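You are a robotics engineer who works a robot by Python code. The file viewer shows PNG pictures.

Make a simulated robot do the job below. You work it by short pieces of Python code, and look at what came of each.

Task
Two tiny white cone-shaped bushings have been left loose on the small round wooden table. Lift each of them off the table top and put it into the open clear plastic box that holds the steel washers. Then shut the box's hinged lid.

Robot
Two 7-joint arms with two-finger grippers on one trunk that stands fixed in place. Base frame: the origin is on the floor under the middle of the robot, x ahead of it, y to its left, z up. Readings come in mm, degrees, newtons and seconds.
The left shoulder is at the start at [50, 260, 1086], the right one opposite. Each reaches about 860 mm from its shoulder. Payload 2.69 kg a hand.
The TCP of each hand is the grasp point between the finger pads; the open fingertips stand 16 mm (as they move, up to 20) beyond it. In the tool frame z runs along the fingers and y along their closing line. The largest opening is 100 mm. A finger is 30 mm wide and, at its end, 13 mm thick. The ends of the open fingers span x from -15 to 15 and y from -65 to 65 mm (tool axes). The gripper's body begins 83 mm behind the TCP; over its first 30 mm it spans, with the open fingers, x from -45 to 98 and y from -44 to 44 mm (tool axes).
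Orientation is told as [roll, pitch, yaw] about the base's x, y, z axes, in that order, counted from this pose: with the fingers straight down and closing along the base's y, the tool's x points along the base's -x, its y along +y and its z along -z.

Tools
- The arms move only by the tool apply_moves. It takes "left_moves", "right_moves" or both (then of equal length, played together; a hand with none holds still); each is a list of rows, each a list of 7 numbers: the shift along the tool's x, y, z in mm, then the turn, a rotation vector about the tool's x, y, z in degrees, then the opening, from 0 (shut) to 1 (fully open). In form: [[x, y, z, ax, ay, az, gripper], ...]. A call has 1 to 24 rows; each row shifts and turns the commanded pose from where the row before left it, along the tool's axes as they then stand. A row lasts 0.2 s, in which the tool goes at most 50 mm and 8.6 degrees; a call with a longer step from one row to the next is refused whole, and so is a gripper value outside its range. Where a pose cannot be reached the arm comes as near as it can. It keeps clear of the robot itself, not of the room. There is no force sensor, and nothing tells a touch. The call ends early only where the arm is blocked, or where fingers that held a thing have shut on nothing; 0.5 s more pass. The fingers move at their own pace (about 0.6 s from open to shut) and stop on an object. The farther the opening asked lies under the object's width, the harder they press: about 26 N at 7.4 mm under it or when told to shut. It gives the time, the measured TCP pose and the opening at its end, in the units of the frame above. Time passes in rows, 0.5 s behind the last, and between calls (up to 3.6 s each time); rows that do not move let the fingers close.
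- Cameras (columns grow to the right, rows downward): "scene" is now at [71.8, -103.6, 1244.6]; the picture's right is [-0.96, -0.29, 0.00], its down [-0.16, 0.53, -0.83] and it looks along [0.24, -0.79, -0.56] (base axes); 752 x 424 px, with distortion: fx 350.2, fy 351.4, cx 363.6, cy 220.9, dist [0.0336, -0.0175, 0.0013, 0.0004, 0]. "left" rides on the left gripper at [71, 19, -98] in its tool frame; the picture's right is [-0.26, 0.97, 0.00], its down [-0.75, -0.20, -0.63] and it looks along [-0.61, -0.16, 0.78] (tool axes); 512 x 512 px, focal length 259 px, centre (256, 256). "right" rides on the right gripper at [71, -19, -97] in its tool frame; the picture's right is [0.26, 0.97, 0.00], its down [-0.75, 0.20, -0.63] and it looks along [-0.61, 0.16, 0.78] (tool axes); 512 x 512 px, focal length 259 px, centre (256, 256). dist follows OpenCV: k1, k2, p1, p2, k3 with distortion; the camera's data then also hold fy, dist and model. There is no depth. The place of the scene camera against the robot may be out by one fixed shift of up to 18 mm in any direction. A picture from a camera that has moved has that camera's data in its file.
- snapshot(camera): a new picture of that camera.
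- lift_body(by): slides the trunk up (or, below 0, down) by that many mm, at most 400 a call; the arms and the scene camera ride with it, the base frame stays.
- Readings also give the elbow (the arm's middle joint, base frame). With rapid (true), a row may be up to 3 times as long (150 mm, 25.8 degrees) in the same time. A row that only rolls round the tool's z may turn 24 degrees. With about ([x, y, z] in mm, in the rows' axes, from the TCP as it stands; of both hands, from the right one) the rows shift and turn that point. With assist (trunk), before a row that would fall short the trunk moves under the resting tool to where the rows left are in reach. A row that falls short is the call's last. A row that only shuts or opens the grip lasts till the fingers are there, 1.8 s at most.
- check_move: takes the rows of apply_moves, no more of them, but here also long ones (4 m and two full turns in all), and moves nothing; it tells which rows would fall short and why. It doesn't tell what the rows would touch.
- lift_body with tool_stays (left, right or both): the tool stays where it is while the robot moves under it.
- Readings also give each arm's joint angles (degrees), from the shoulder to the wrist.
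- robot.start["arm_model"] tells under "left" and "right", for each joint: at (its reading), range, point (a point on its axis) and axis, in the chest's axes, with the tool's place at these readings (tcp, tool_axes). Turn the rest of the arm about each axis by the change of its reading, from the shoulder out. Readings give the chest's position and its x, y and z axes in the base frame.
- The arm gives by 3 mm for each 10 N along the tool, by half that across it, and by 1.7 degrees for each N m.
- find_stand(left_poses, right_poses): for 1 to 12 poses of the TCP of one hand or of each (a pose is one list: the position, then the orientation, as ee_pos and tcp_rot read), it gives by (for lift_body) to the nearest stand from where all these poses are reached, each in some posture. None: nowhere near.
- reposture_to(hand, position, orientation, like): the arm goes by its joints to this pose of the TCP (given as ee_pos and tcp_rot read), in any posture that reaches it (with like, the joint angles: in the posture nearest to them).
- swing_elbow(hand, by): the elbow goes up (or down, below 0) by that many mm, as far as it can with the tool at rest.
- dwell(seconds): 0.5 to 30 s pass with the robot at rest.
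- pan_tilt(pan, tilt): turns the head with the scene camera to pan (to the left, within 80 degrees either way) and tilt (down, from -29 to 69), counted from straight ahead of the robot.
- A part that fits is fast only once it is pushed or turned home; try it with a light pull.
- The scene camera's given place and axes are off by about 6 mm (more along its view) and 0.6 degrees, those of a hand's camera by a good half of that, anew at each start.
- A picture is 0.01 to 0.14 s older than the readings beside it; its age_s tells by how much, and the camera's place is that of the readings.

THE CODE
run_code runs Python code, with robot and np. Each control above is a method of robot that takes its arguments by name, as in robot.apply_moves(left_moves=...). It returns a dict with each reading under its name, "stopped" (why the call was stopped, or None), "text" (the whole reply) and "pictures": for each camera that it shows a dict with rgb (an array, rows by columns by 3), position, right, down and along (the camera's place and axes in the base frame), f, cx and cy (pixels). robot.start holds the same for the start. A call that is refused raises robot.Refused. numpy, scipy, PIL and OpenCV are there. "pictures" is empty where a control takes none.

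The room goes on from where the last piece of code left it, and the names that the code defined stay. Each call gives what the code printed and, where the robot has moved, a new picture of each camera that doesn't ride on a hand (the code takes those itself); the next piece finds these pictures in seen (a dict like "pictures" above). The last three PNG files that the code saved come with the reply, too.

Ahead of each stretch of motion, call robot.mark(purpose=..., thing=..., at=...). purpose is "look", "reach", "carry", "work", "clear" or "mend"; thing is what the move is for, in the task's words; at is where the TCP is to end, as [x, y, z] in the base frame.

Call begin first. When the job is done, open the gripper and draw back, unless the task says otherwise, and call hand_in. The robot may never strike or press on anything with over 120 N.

Request:
begin()

```text
The code runs in /workdir/runs/start0.
time: 0.0
left_ee_pos: [444.9, -20.7, 1115.5]
left_tcp_rot: [0.1, -0.1, 0.0]
left_gripper_width: 100.1
left_joint angles: [111.3, 4.6, -76.9, 75.7, -72.0, 108.8, -103.4]
left_elbow: [357.9, 263.7, 1207.8]
right_ee_pos: [350.6, -393.7, 1065.7]
right_tcp_rot: [-0.1, 0.0, 0.1]
right_gripper_width: 100.2
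right_joint angles: [-2.5, 115.7, 22.3, 116.3, -58.4, 94.5, -146.8]
right_elbow: [72.8, -554.6, 1236.3]
trunk travel left (down, up): [-144.0, 178.0]
chest position: [-0.9, -0.1, 1087.0]
chest axes: [[1.0, 0.0002, 0.0], [-0.0002, 1.0, 0.0], [0.0, 0.0, 1.0]]
head pan, tilt: [-73.0, 34.0]
at 0 s; pictures: scene
```

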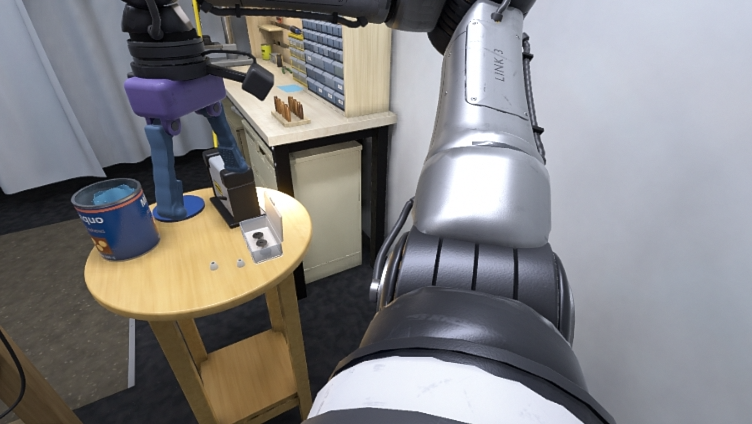

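```python
from PIL import Image
import cv2, json
print(robot.start.keys())
print(robot.start['text'])
print(json.dumps(robot.start['arm_model'],default=str))
def save(p,name,crop=None,scale=1):
    im=Image.fromarray(np.asarray(p['rgb']).astype(np.uint8))
    if crop: im=im.crop(crop)
    if scale!=1: im=im.resize((int(im.width*scale),int(im.height*scale)),Image.BICUBIC)
    im.save(name)
s0=robot.snapshot(camera='scene')['pictures']['scene']
r0=robot.snapshot(camera='right')['pictures']['right']
l0=robot.snapshot(camera='left')['pictures']['left']
for p in (s0,r0,l0):
    print({k:v for k,v in p.items() if k!='rgb'})
save(s0,'s0.png',(60,130,340,330),4)
save(r0,'r0.png',None,2)
save(l0,'l0.png',None,2)
```

```text
dict_keys(['stopped', 'text', 'time', 'left_ee_pos', 'left_tcp_rot', 'left_gripper_width', 'left_joint angles', 'left_elbow', 'right_ee_pos', 'right_tcp_rot', 'right_gripper_width', 'right_joint angles', 'right_elbow', 'trunk travel left (down, up)', 'chest position', 'chest axes', 'head pan, tilt', 'pictures', 'arm_model'])
time: 0.0
left_ee_pos: [444.9, -20.7, 1115.5]
left_tcp_rot: [0.1, -0.1, 0.0]
left_gripper_width: 100.1
left_joint angles: [111.3, 4.6, -76.9, 75.7, -72.0, 108.8, -103.4]
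left_elbow: [357.9, 263.7, 1207.8]
right_ee_pos: [350.6, -393.7, 1065.7]
right_tcp_rot: [-0.1, 0.0, 0.1]
right_gripper_width: 100.2
right_joint angles: [-2.5, 115.7, 22.3, 116.3, -58.4, 94.5, -146.8]
right_elbow: [72.8, -554.6, 1236.3]
trunk travel left (down, up): [-144.0, 178.0]
chest position: [-0.9, -0.1, 1087.0]
chest axes: [[1.0, 0.0002, 0.0], [-0.0002, 1.0, 0.0], [0.0, 0.0, 1.0]]
head pan, tilt: [-73.0, 34.0]
{"left": {"at": [111.32, 4.62, -76.88, 75.71, -72.03, 108.79, -103.39], "range": [[-66.0, 170.0], [-23.0, 147.0], [-147.0, 147.0], [2.0, 144.0], [-164.0, 164.0], [-115.0, 115.0], [-172.0, 172.0]], "point": [[50.0, 191.4, 0.0], [50.0, 260.0, 0.0], [141.9, 268.0, 35.9], [356.2, 267.1, 124.4], [396.8, 179.2, 163.2], [444.7, -21.2, 233.3], [444.6, -21.2, 178.3]], "axis": [[0.0, -1.0, 0.0], [-0.3637, 0.0, 0.9315], [-0.9285, -0.0805, -0.3625], [0.3712, -0.2263, -0.9006], [-0.22, 0.9208, -0.322], [0.9726, 0.2323, -0.0001], [0.0001, 0.0, 1.0]], "slides": [false, false, false, false, false, false, false], "tcp": [444.6, -21.2, 28.3], "tool_axes": [[-1.0, -0.0007, 0.0001], [-0.0007, 1.0, 0.0], [-0.0001, 0.0, -1.0]]}, "right": {"at": [-2.46, 115.75, 22.27, 116.3, -58.36, 94.47, -146.77], "range": [[-66.0, 170.0], [-23.0, 147.0], [-147.0, 147.0], [2.0, 144.0], [-164.0, 164.0], [-115.0, 115.0], [-172.0, 172.0]], "point": [[50.0, -191.4, 0.0], [50.0, -260.0, 0.0], [51.8, -349.2, 43.0], [74.9, -553.9, 149.3], [169.0, -512.7, 167.7], [350.4, -393.7, 184.6], [350.4, -393.7, 129.6]], "axis": [[0.0, -1.0, 0.0], [-0.9991, 0.0, 0.0429], [0.0186, -0.9007, 0.434], [-0.3429, 0.402, 0.849], [0.8337, 0.5467, 0.0779], [-0.5484, 0.8362, 0.0004], [-0.0003, 0.0003, -1.0]], "slides": [false, false, false, false, false, false, false], "tcp": [350.3, -393.6, -20.4], "tool_axes": [[-1.0, -0.0004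, 0.0003], [-0.0004, 1.0, 0.0003], [-0.0003, 0.0003, -1.0]]}}
{'position': array([  71.8, -103.6, 1244.6]), 'right': array([-0.9562, -0.2928,  0.    ]), 'down': array([-0.1635,  0.5341, -0.8294]), 'along': array([ 0.2428, -0.7931, -0.5586]), 'f': 350.2, 'cx': 363.6, 'cy': 220.9, 'fy': 351.4, 'dist': array([ 0.0336, -0.0175,  0.0013,  0.0004,  0.    ]), 'model': 'radial', 'age_s': 0.037}
{'position': array([ 277.9, -411.7, 1163.6]), 'right': array([-2.585e-01,  9.660e-01, -2.000e-04]), 'down': array([0.7511, 0.2011, 0.6288]), 'along': array([ 0.6075,  0.1623, -0.7776]), 'f': 258.9, 'cx': 256.0, 'cy': 256.0, 'age_s': 0.023}
{'position': array([ 375. ,   -1.3, 1212.9]), 'right': array([2.553e-01, 9.669e-01, 5.000e-04]), 'down': array([ 0.7515, -0.1988,  0.6291]), 'along': array([ 0.6083, -0.1602, -0.7773]), 'f': 258.9, 'cx': 256.0, 'cy': 256.0, 'age_s': 0.039}
at 0 s; pictures: s0.png, r0.png, l0.png
```

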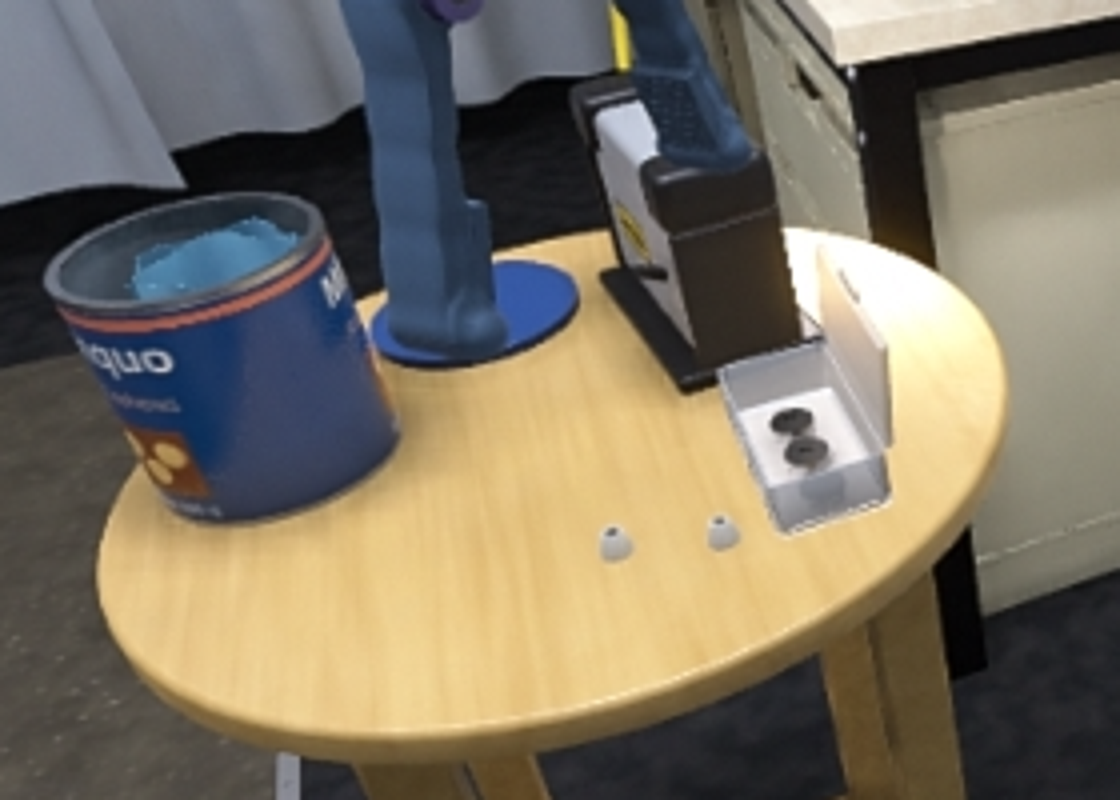

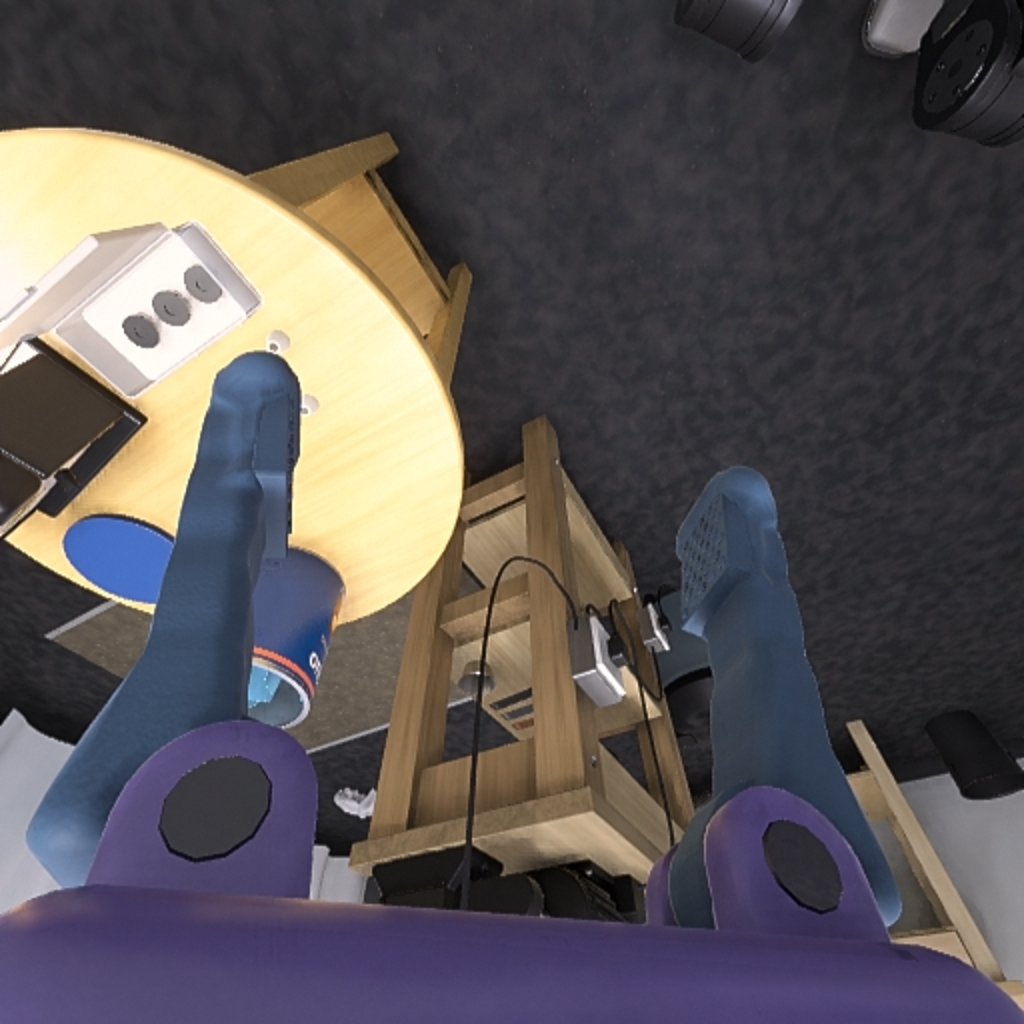

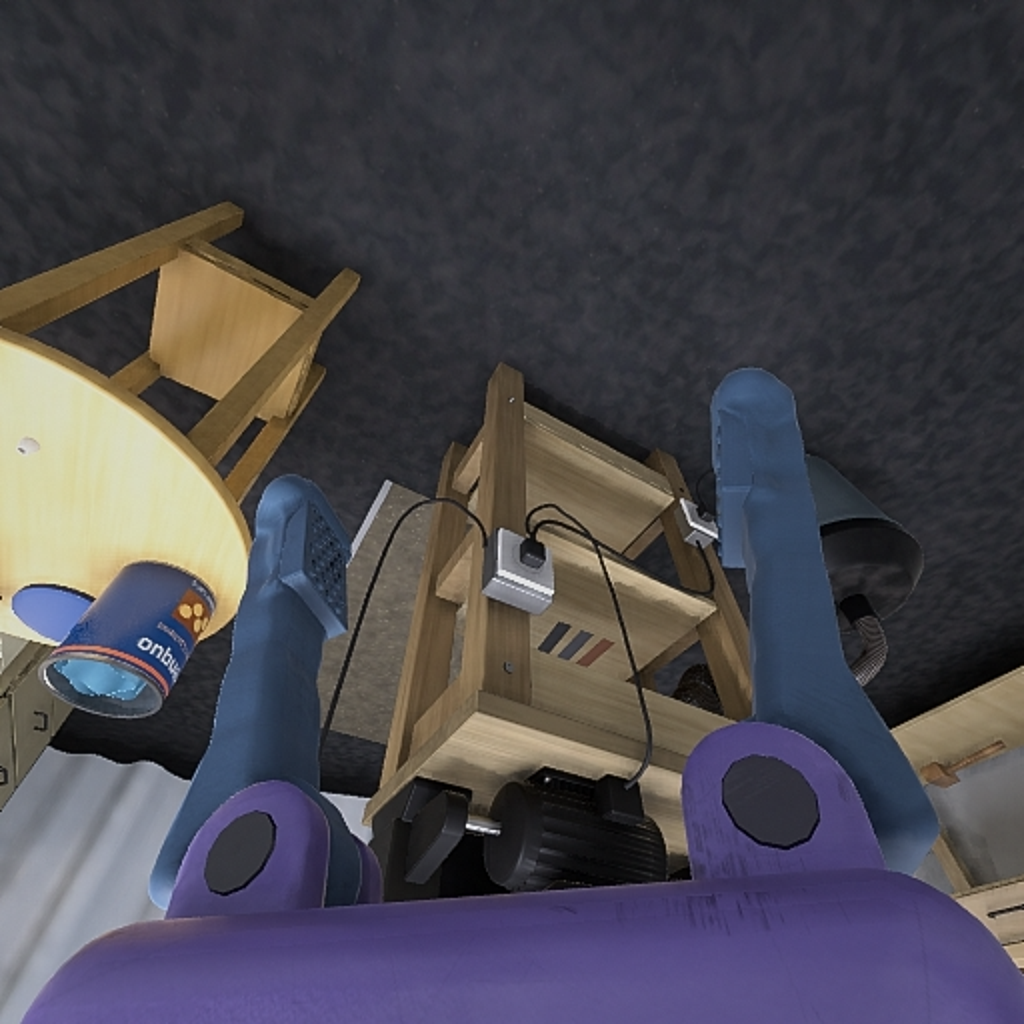

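```python
from scipy.spatial.transform import Rotation as Rot
np.set_printoptions(precision=2,suppress=True)
def ray(p,u,v):
    if 'dist' in p and p.get('dist') is not None:
        K=np.array([[p['f'],0,p['cx']],[0,p.get('fy',p['f']),p['cy']],[0,0,1]])
        x,y=cv2.undistortPoints(np.array([[[u,v]]],float),K,np.array(p['dist'],float))[0,0]
    else:
        x=(u-p['cx'])/p['f'];y=(v-p['cy'])/p['f']
    d=x*np.array(p['right'])+y*np.array(p['down'])+np.array(p['along'])
    return np.array(p['position'],float),d/np.linalg.norm(d)
def proj(p,X):
    d=np.array(X,float)-p['position']
    c=np.array([d@p['right'],d@p['down'],d@p['along']])
    if 'dist' in p and p.get('dist') is not None:
        K=np.array([[p['f'],0,p['cx']],[0,p.get('fy',p['f']),p['cy']],[0,0,1]])
        return cv2.projectPoints(c[None],np.zeros(3),np.zeros(3),K,np.array(p['dist'],float))[0][0,0]
    return np.array([p['cx']+p['f']*c[0]/c[2],p['cy']+p['f']*c[1]/c[2]])
def tri(*obs):
    A=np.zeros((3,3));b=np.zeros(3);rs=[]
    for p,u,v in obs:
        o,d=ray(p,u,v);M=np.eye(3)-np.outer(d,d);A+=M;b+=M@o;rs.append((o,M))
    X=np.linalg.solve(A,b)
    return X,[round(float(np.linalg.norm(M@(X-o))),1) for o,M in rs]
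def onz(p,u,v,z):
    o,d=ray(p,u,v);return o+d*(z-o[2])/d[2]
def zoom(p,name,box,sc,marks=None):
    im=Image.fromarray(np.asarray(p['rgb']).astype(np.uint8)).crop(box)
    im=im.resize((im.width*sc,im.height*sc),Image.BICUBIC)
    a=np.array(im)
    step=10 if sc>=6 else 20
    for u in range((box[0]//step+1)*step,box[2],step):
        x=int((u-box[0]+.5)*sc);cv2.line(a,(x,0),(x,8),(255,0,0),1);cv2.putText(a,str(u),(x-10,20),0,.35,(255,0,0),1)
    for v in range((box[1]//step+1)*step,box[3],step):
        y=int((v-box[1]+.5)*sc);cv2.line(a,(0,y),(8,y),(255,0,0),1);cv2.putText(a,str(v),(10,y+4),0,.35,(255,0,0),1)
    if marks is not None:
        for X in marks:
            u,v=proj(p,X);cv2.drawMarker(a,(int((u-box[0]+.5)*sc),int((v-box[1]+.5)*sc)),(0,200,0),cv2.MARKER_CROSS,10,1)
    Image.fromarray(a).save(name)
zoom(s0,'a.png',(195,175,305,285),9)
zoom(r0,'b.png',(0,90,180,240),6)
zoom(l0,'c.png',(0,200,60,250),8)
```

```text
at 0 s; pictures: a.png, b.png, c.png
```

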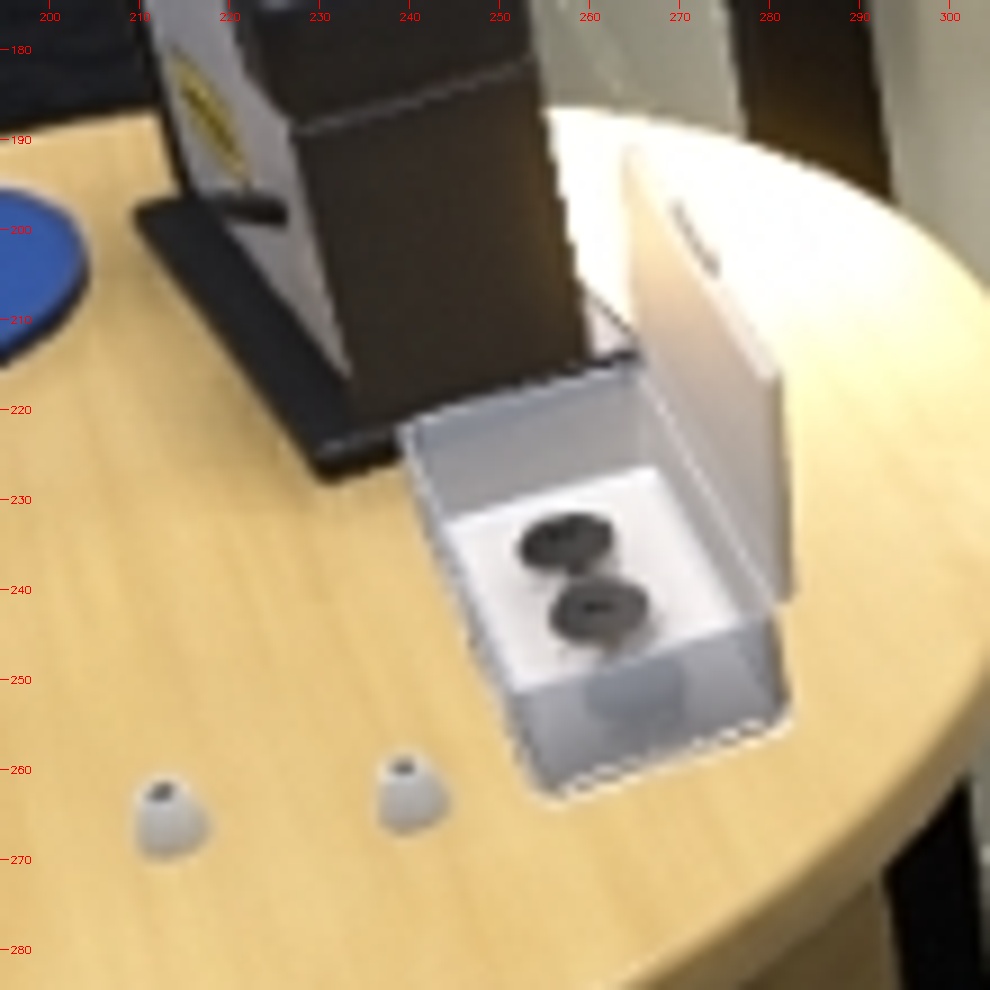

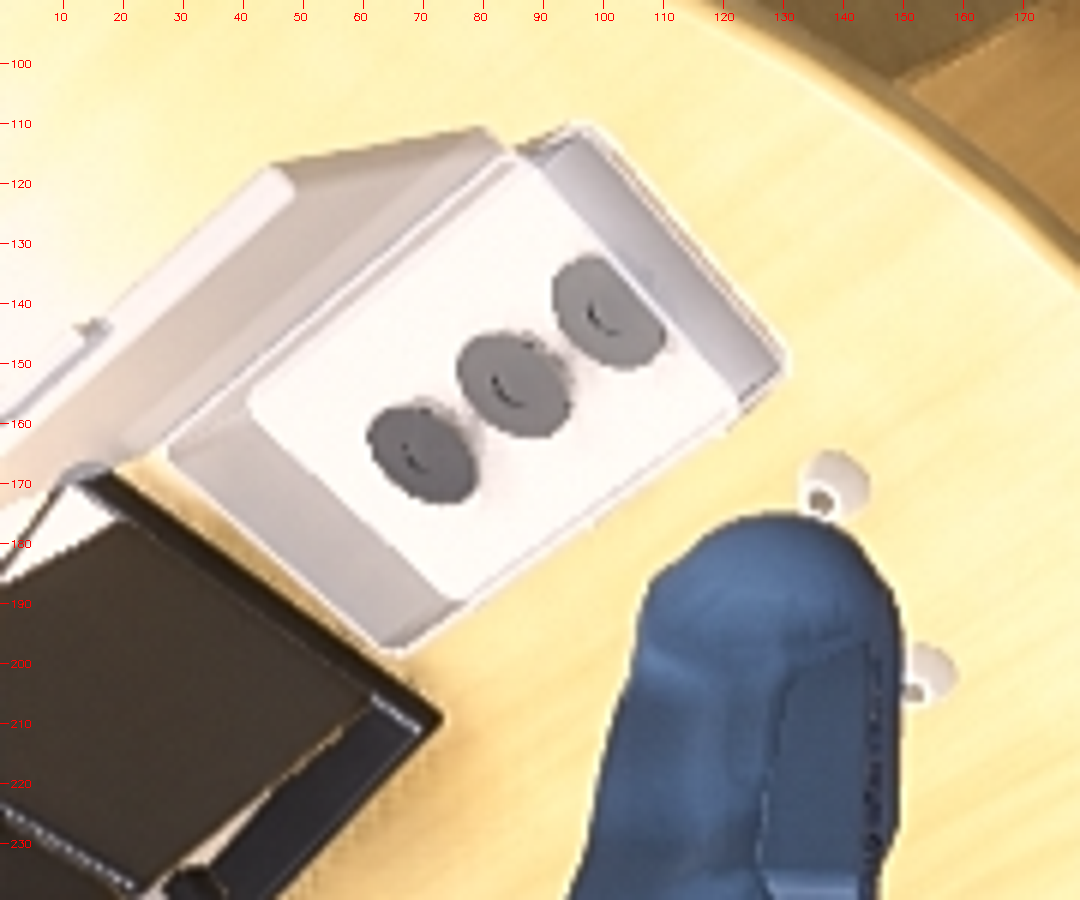

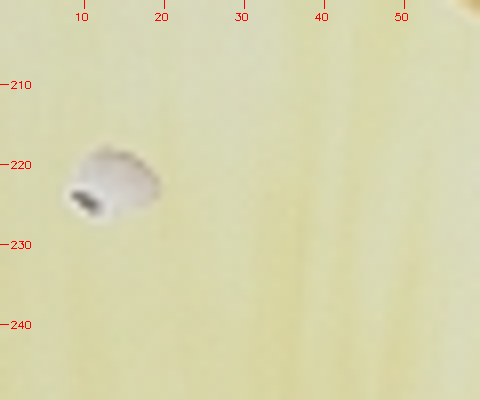

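```python
print('A top',tri((s0,239.3,259.7),(r0,136.1,173.0)))
print('B top',tri((s0,212.4,262.4),(r0,151.6,204.7)))
print('B top',tri((s0,212.4,262.4),(r0,151.6,204.7),(l0,10.2,224.5)))
print('B top',tri((r0,151.6,204.7),(l0,10.2,224.5)))
print('B top',tri((s0,212.4,262.4),(l0,10.2,224.5)))
print('rim near-front',tri((s0,251,251.5),(r0,122.5,158.5)))
print('rim far-front',tri((s0,238.5,221.8),(r0,65,199)))
print('rim far-hinge',tri((s0,265,215),(r0,26.5,165)))
print('rim near-hinge',tri((s0,280,242),(r0,85,114.5)))
print('bottom near-front',tri((s0,255,263.5),(r0,131,149.5)))
print('bottom near-hinge',tri((s0,283,254.5),(r0,97,109.5)))
print('lid top near',tri((s0,281,216),(r0,45,117)))
print('washer far',tri((s0,257.3,234.7),(r0,69.8,165)))
print('washer mid',tri((s0,261,242.4),(r0,85,153.3)))
print('blackbase corner',tri((s0,230.5,228),(r0,73.3,208.8)))
```

```text
A top (array([ 463.8 , -544.32,  791.09]), [0.9, 0.9])
B top (array([ 510.45, -522.02,  790.96]), [0.0, 0.0])
B top (array([ 510.59, -522.1 ,  790.78]), [0.1, 0.1, 0.0])
B top (array([ 510.61, -522.11,  790.73]), [0.0, 0.0])
B top (array([ 510.65, -522.17,  790.75]), [0.0, 0.0])
rim near-front (array([ 439.11, -554.45,  809.89]), [1.7, 1.7])
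rim far-front (array([ 528.34, -644.81,  803.64]), [1.7, 1.7])
rim far-hinge (array([ 485.03, -685.24,  805.21]), [1.8, 1.8])
rim near-hinge (array([ 393.69, -591.2 ,  817.02]), [2.6, 2.6])
bottom near-front (array([ 435.89, -554.05,  780.3 ]), [1.5, 1.5])
bottom near-hinge (array([ 394.17, -593.84,  782.46]), [1.8, 1.8])
lid top near (array([ 387.34, -599.52,  875.23]), [2.7, 2.7])
washer far (array([ 483.69, -642.75,  779.32]), [2.3, 2.3])
washer mid (array([ 458.16, -616.61,  782.63]), [2.4, 2.4])
blackbase corner (array([ 565.3 , -655.61,  771.96]), [0.7, 0.7])
at 0 s; pictures: none, as the robot has not moved
```

```python
zoom(s0,'a.png',(60,135,270,280),5)
zoom(r0,'b.png',(0,150,240,380),4)
zoom(l0,'c.png',(0,260,140,370),6)
R0=np.array([[-1,0,0],[0,1,0],[0,0,-1]],float)
def Rof(rpy): return Rot.from_euler('xyz',rpy,degrees=True).as_matrix()@R0
def rpyof(R): return Rot.from_matrix(R@R0.T).as_euler('xyz',degrees=True)
print(robot.find_stand(right_poses=[[464,-544,796,0,0,-135],[510,-522,796,0,0,-135],[460,-610,800,0,0,-135],[410,-670,880,0,0,-135],[464,-544,900,0,0,-135]])['text'])
```

```text
by: 0.0
at 0 s; pictures: scene, a.png, b.png, c.png
```

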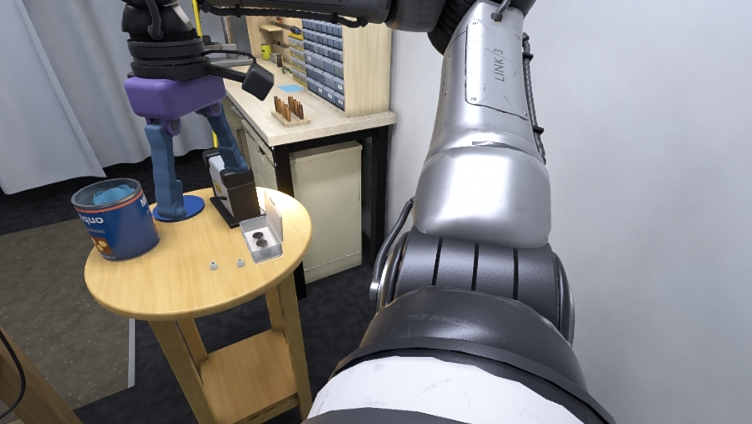

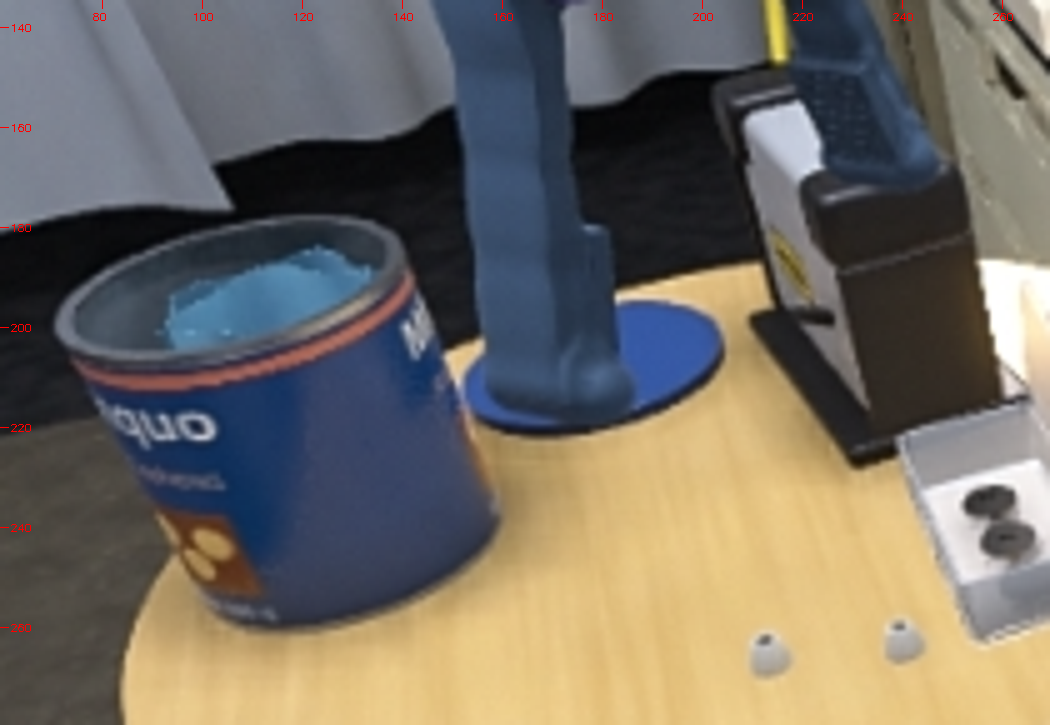

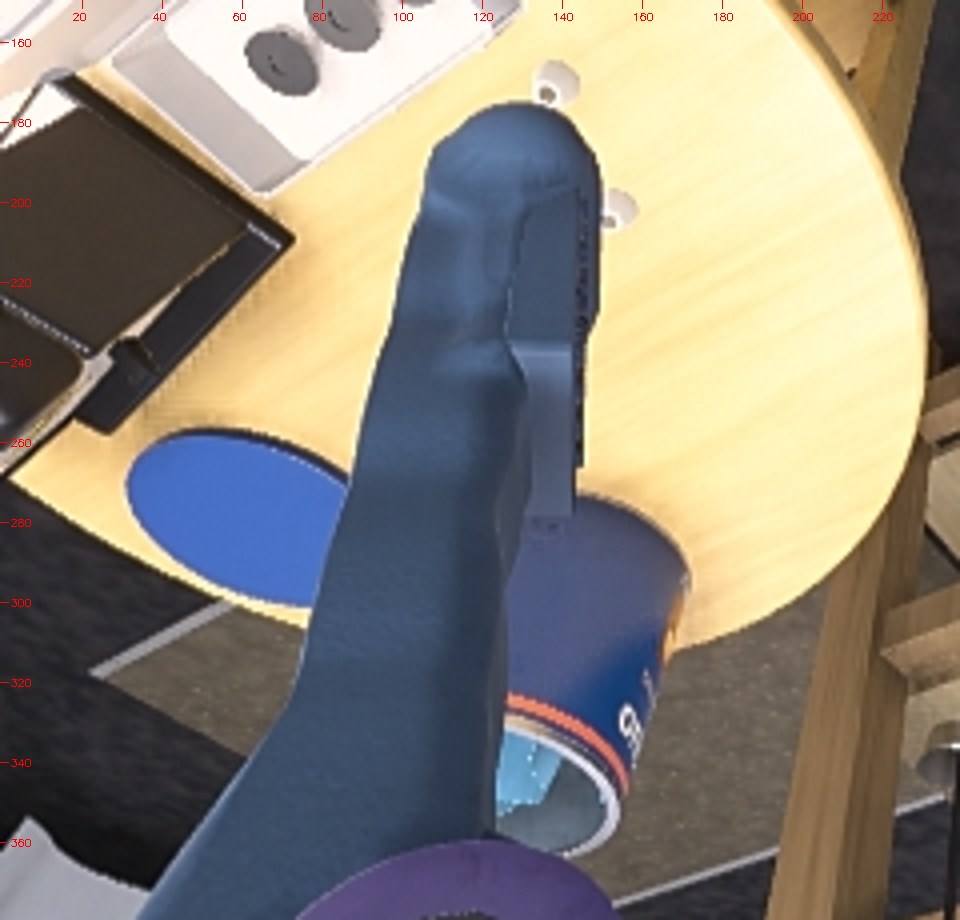

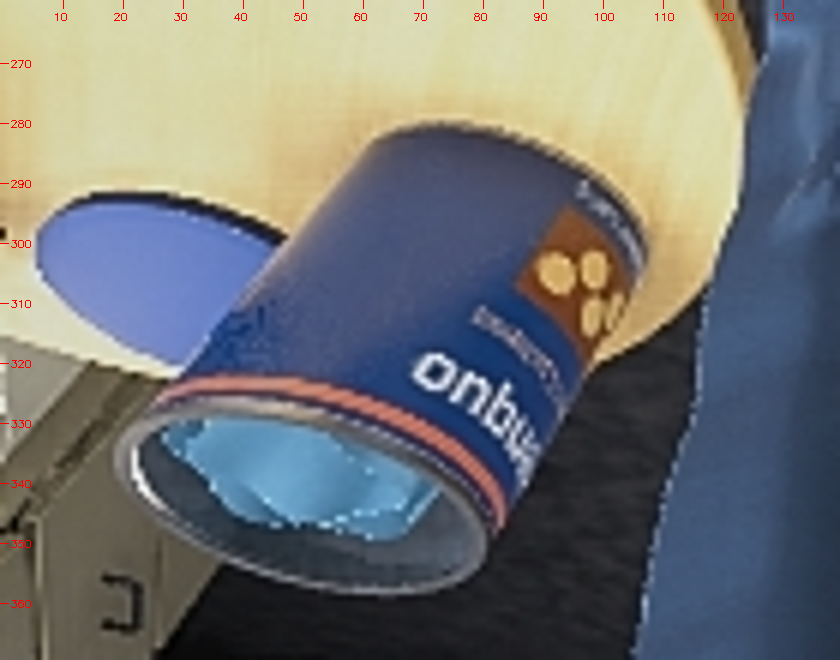

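```python
print('can top',tri((s0,106,193),(l0,50,342)))
for uv in [(159,237),(140,254),(112,260)]: print(onz(s0,*uv,776))
print('black front near top',tri((s0,227,189),(r0,22,238)))
for uv in [(222,172),(251,167),(203,152)]: print(onz(s0,*uv,900))
ST=dict(robot.start)
cmdP=np.array(ST['right_ee_pos'],float); cmdR=Rof(ST['right_tcp_rot']); cmdG=1.0
def rows_from(poses,P=None,R=None):
    P=cmdP.copy() if P is None else P; R=cmdR.copy() if R is None else R
    rows=[]
    for p,r,g in poses:
        d=R.T@(np.array(p,float)-P); rv=Rot.from_matrix(R.T@r).as_rotvec(degrees=True)
        rows.append([*map(float,d),*map(float,rv),float(g)]);P=np.array(p,float);R=r
    return rows
def line(P0,R0_,g0,P1,R1,g1,n,ease=False):
    rv=Rot.from_matrix(R0_.T@R1).as_rotvec();out=[]
    for i in range(1,n+1):
        t=i/n
        if ease: t=0.5*t+0.5*(3*t*t-2*t**3)
        out.append((np.array(P0,float)*(1-t)+np.array(P1,float)*t,R0_@Rot.from_rotvec(rv*t).as_matrix(),g0*(1-t)+g1*t))
    return out
def go(poses):
    global cmdP,cmdR,cmdG,ST
    res=robot.apply_moves(right_moves=rows_from(poses))
    ST=res
    cmdP,cmdR,cmdG=np.array(poses[-1][0],float),poses[-1][1],poses[-1][2]
    print('stopped',res['stopped'],'| cmd',cmdP,rpyof(cmdR),'| meas',res['right_ee_pos'],res['right_tcp_rot'],res['right_gripper_width'],res['right_joint angles'],res['right_elbow'],res.get('chest position'))
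    return res
Rg=Rof([0,0,-135])
path=line(cmdP,cmdR,1,[466,-542,885],Rg,0.4,17)
print(robot.check_move(right_moves=rows_from(path+[([464,-544,797],Rg,.4),([460,-610,800],Rg,.4),([410,-670,880],Rg,.4)]))['text'])
```

```text
can top (array([ 722.92, -530.26,  908.8 ]), [1.7, 1.7])
[ 692.44 -575.03  776.  ]
[ 685.29 -515.47  776.  ]
[ 724.1  -483.92  776.  ]
black front near top (array([ 565.7 , -675.6 ,  864.57]), [0.4, 0.4])
[ 577.05 -685.79  900.  ]
[ 530.27 -727.07  900.  ]
[ 688.98 -767.09  900.  ]
every row is in reach
at 0 s; pictures: scene
```

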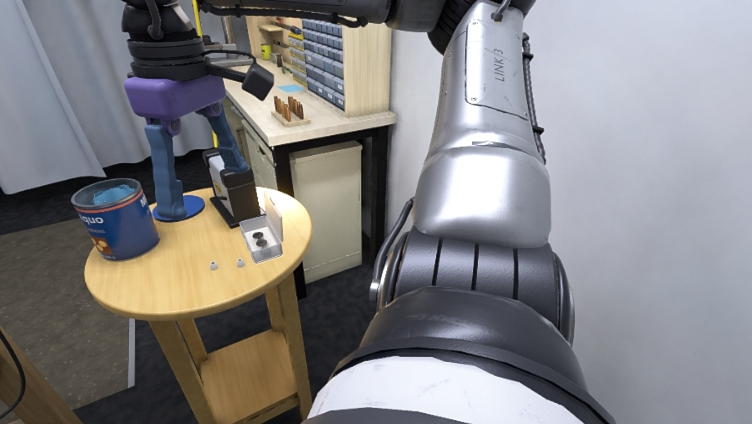

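```python
robot.mark(purpose='reach',thing='first white bushing',at=[464,-544,798])
path=line(cmdP,cmdR,1,[465,-543,872],Rg,0.34,17)
go(path)
r1=robot.snapshot(camera='right')['pictures']['right']
s1=robot.snapshot(camera='scene')['pictures']['scene']
save(r1,'r1.png',None,2)
zoom(s1,'s1.png',(160,130,320,290),6)
```

```text
stopped None | cmd [ 465. -543.  872.] [   0.    0. -135.] | meas [464.8, -542.8, 872.6] [-0.1, 0.3, -135.1] 33.9 [-37.4, 123.4, 8.1, 86.1, -57.2, 61.4, -43.7] [176.6, -534.0, 1222.1] [-1.1, -0.1, 1087.0]
at 4 s; pictures: scene, r1.png, s1.png
```

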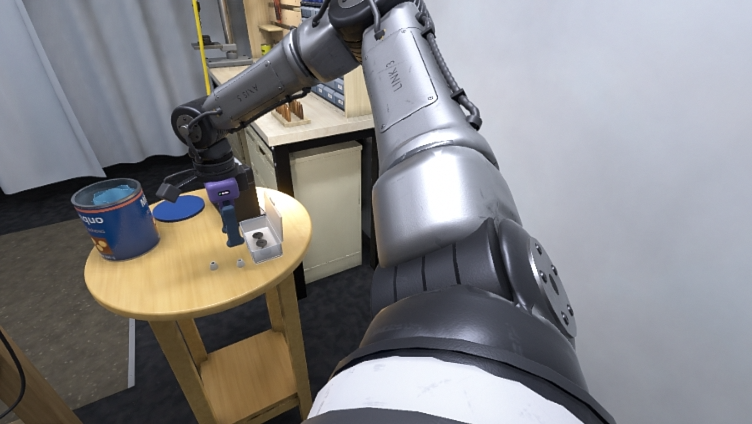

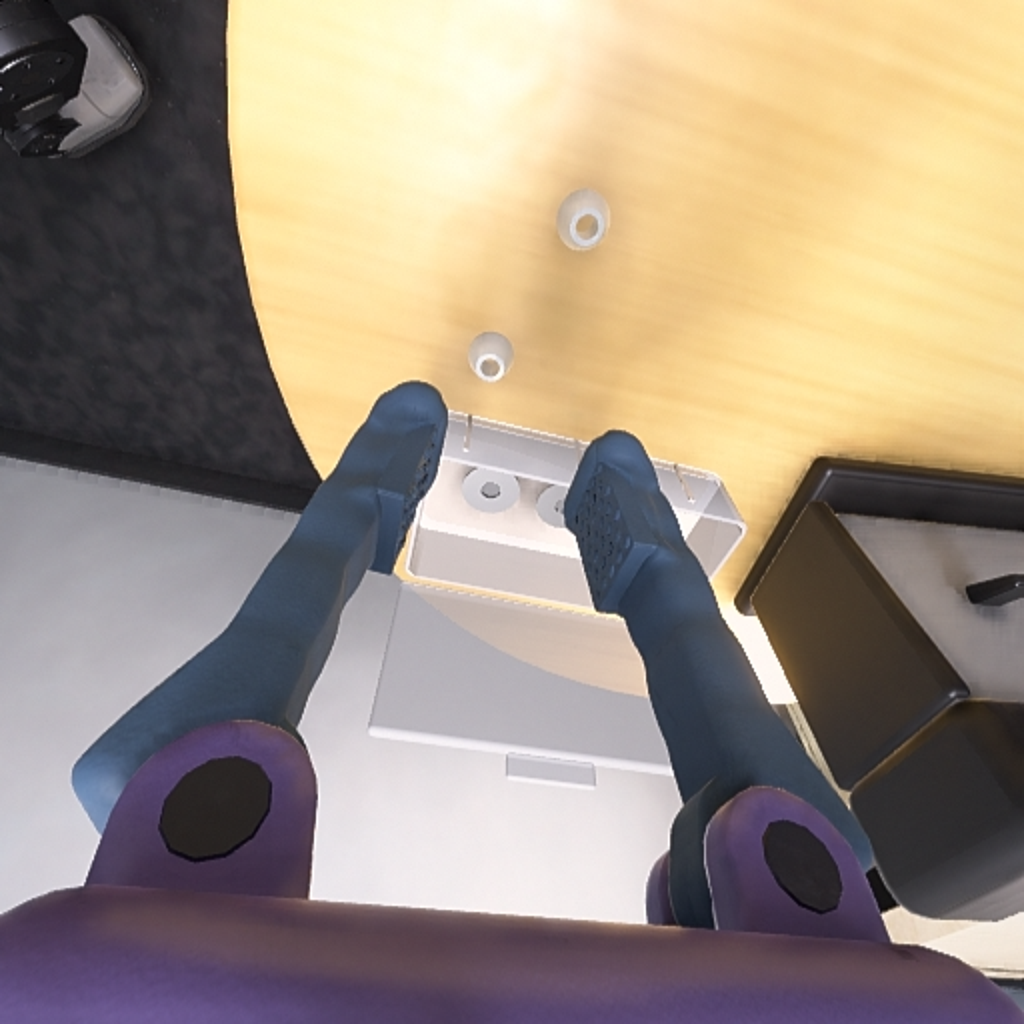

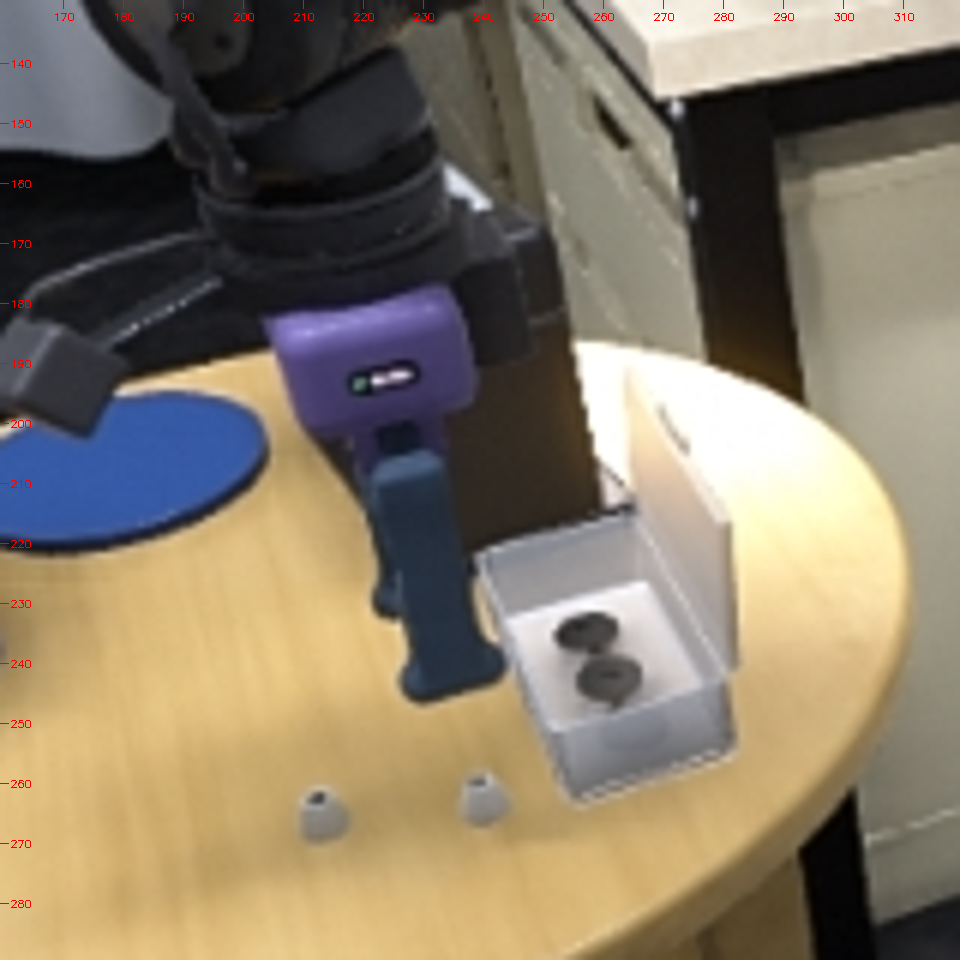

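```python
print({k:v for k,v in r1.items() if k!='rgb'})
zoom(r1,'a.png',(215,85,325,205),8)
zoom(r1,'b.png',(170,180,390,410),5)
```

```text
{'position': array([ 499.4, -480.6,  969.7]), 'right': array([ 0.86, -0.5 , -0.  ]), 'down': array([-0.39, -0.68,  0.62]), 'along': array([-0.32, -0.54, -0.78]), 'f': 258.9, 'cx': 256.0, 'cy': 256.0, 'age_s': 0.041}
at 4 s; pictures: a.png, b.png
```

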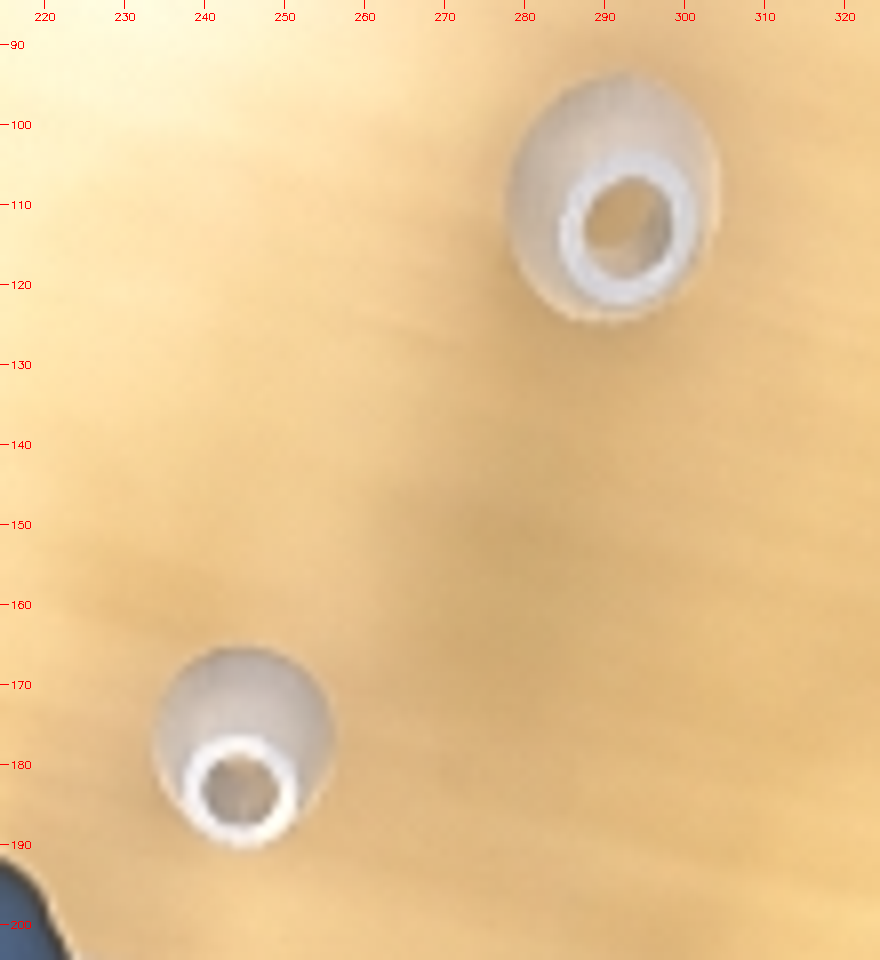

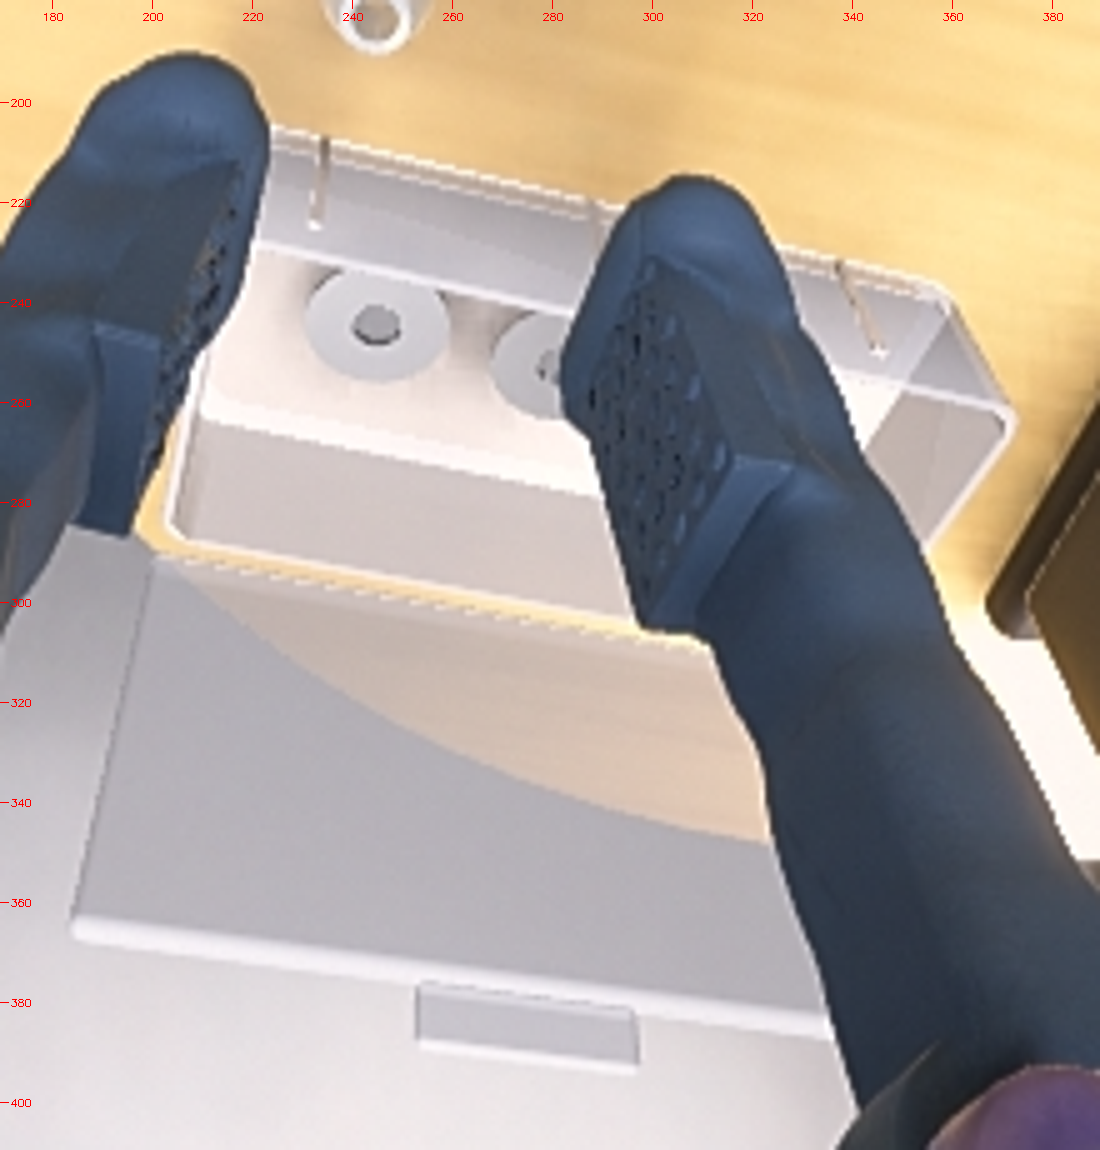

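```python
def bright(p,g=0.55):
    q=dict(p);q['rgb']=(255*(np.asarray(p['rgb'])/255.)**g).astype(np.uint8);return q
zoom(bright(r1),'a.png',(175,185,340,315),7)
zoom(bright(r0),'b.png',(325,225,405,330),9)
zoom(bright(r0),'c.png',(95,170,165,290),8)
print('A top',tri((r1,244.5,183.2),(r0,136.1,173.0)),tri((r1,244.5,183.2),(r0,136.1,173.0),(s0,239.3,259.7)))
print('B top',tri((r1,292.9,112.9),(r0,151.6,204.7)),tri((r1,292.9,112.9),(r0,151.6,204.7),(s0,212.4,262.4),(l0,10.2,224.5)))
```

```text
A top (array([ 456.74, -538.83,  803.21]), [1.4, 1.4]) (array([ 457.41, -538.7 ,  800.02]), [1.3, 2.7, 2.5])
B top (array([ 502.72, -516.94,  803.34]), [1.4, 1.4]) (array([ 506.42, -518.16,  795.46]), [3.5, 2.5, 0.3, 3.2])
at 4 s; pictures: a.png, b.png, c.png
```

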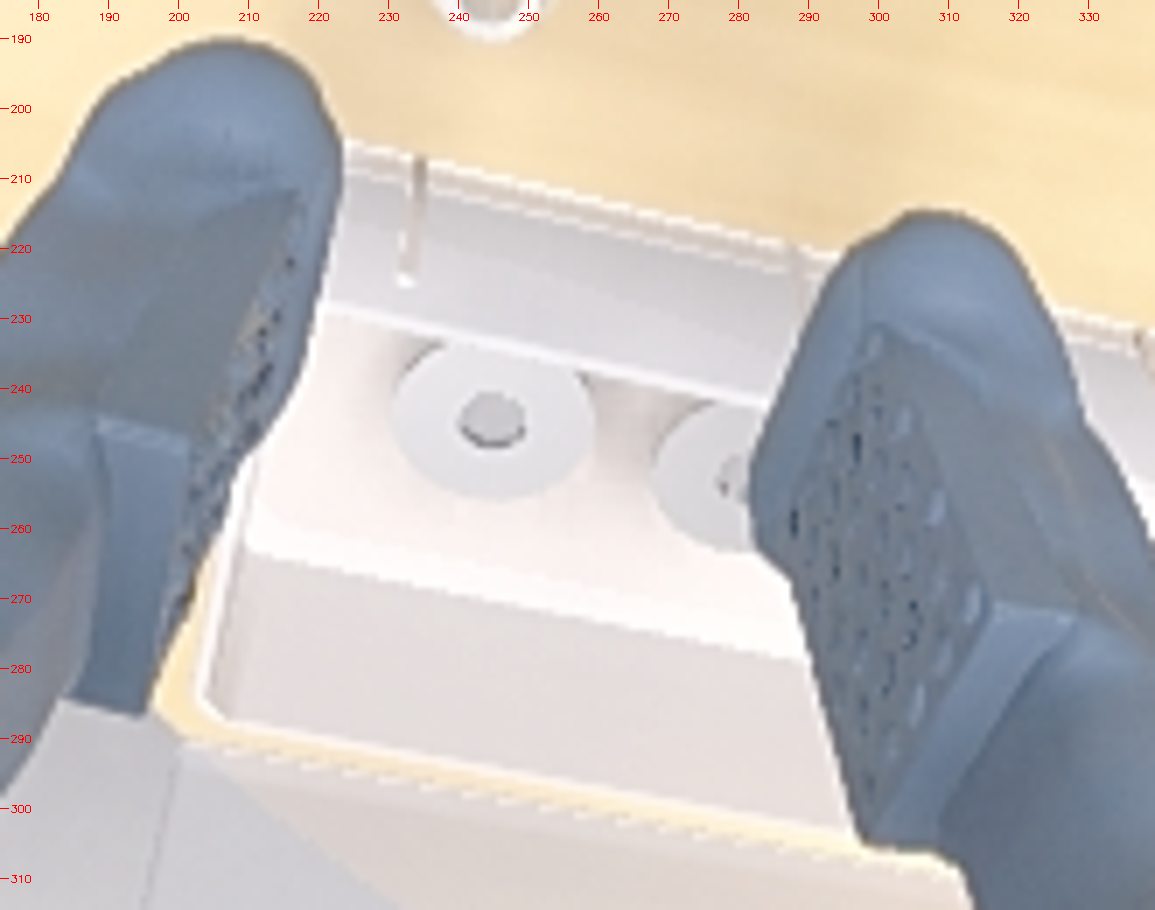

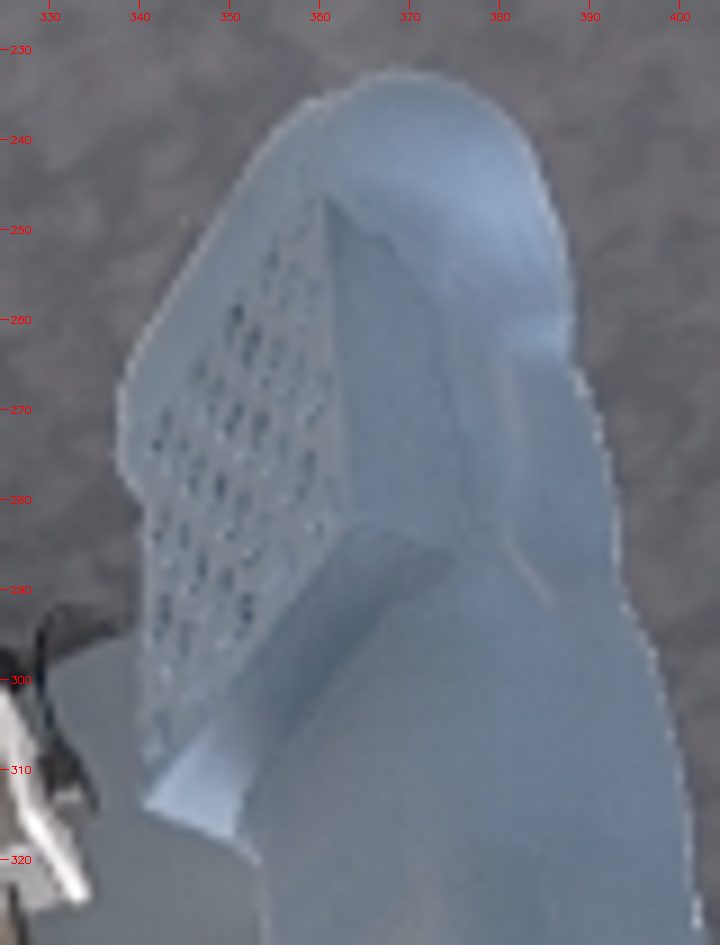

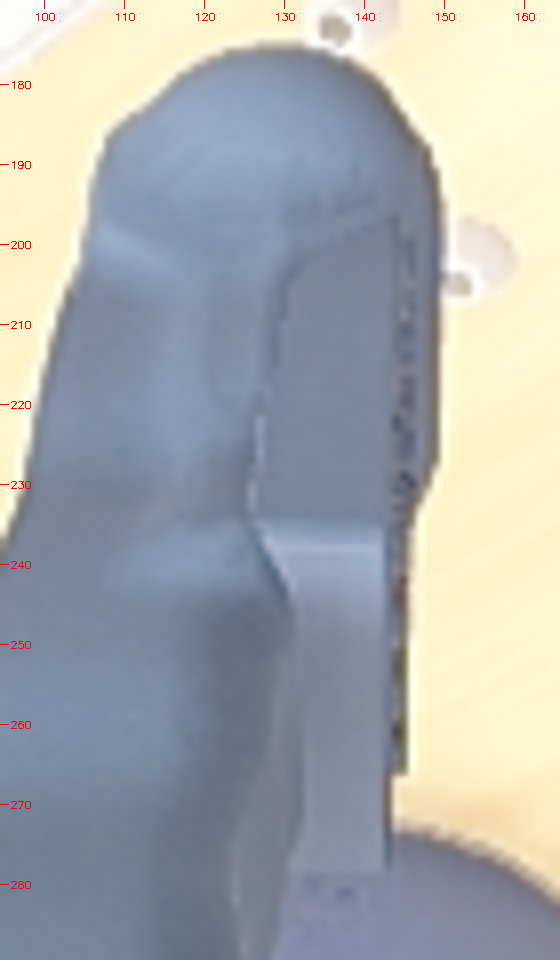

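```python
zoom(bright(r0,.7),'a.png',(150,50,370,450),3)
zoom(bright(l0,.7),'b.png',(60,90,400,430),3)
zoom(bright(r1,.7),'c.png',(350,210,512,470),4)
```

```text
at 4 s; pictures: a.png, b.png, c.png
```

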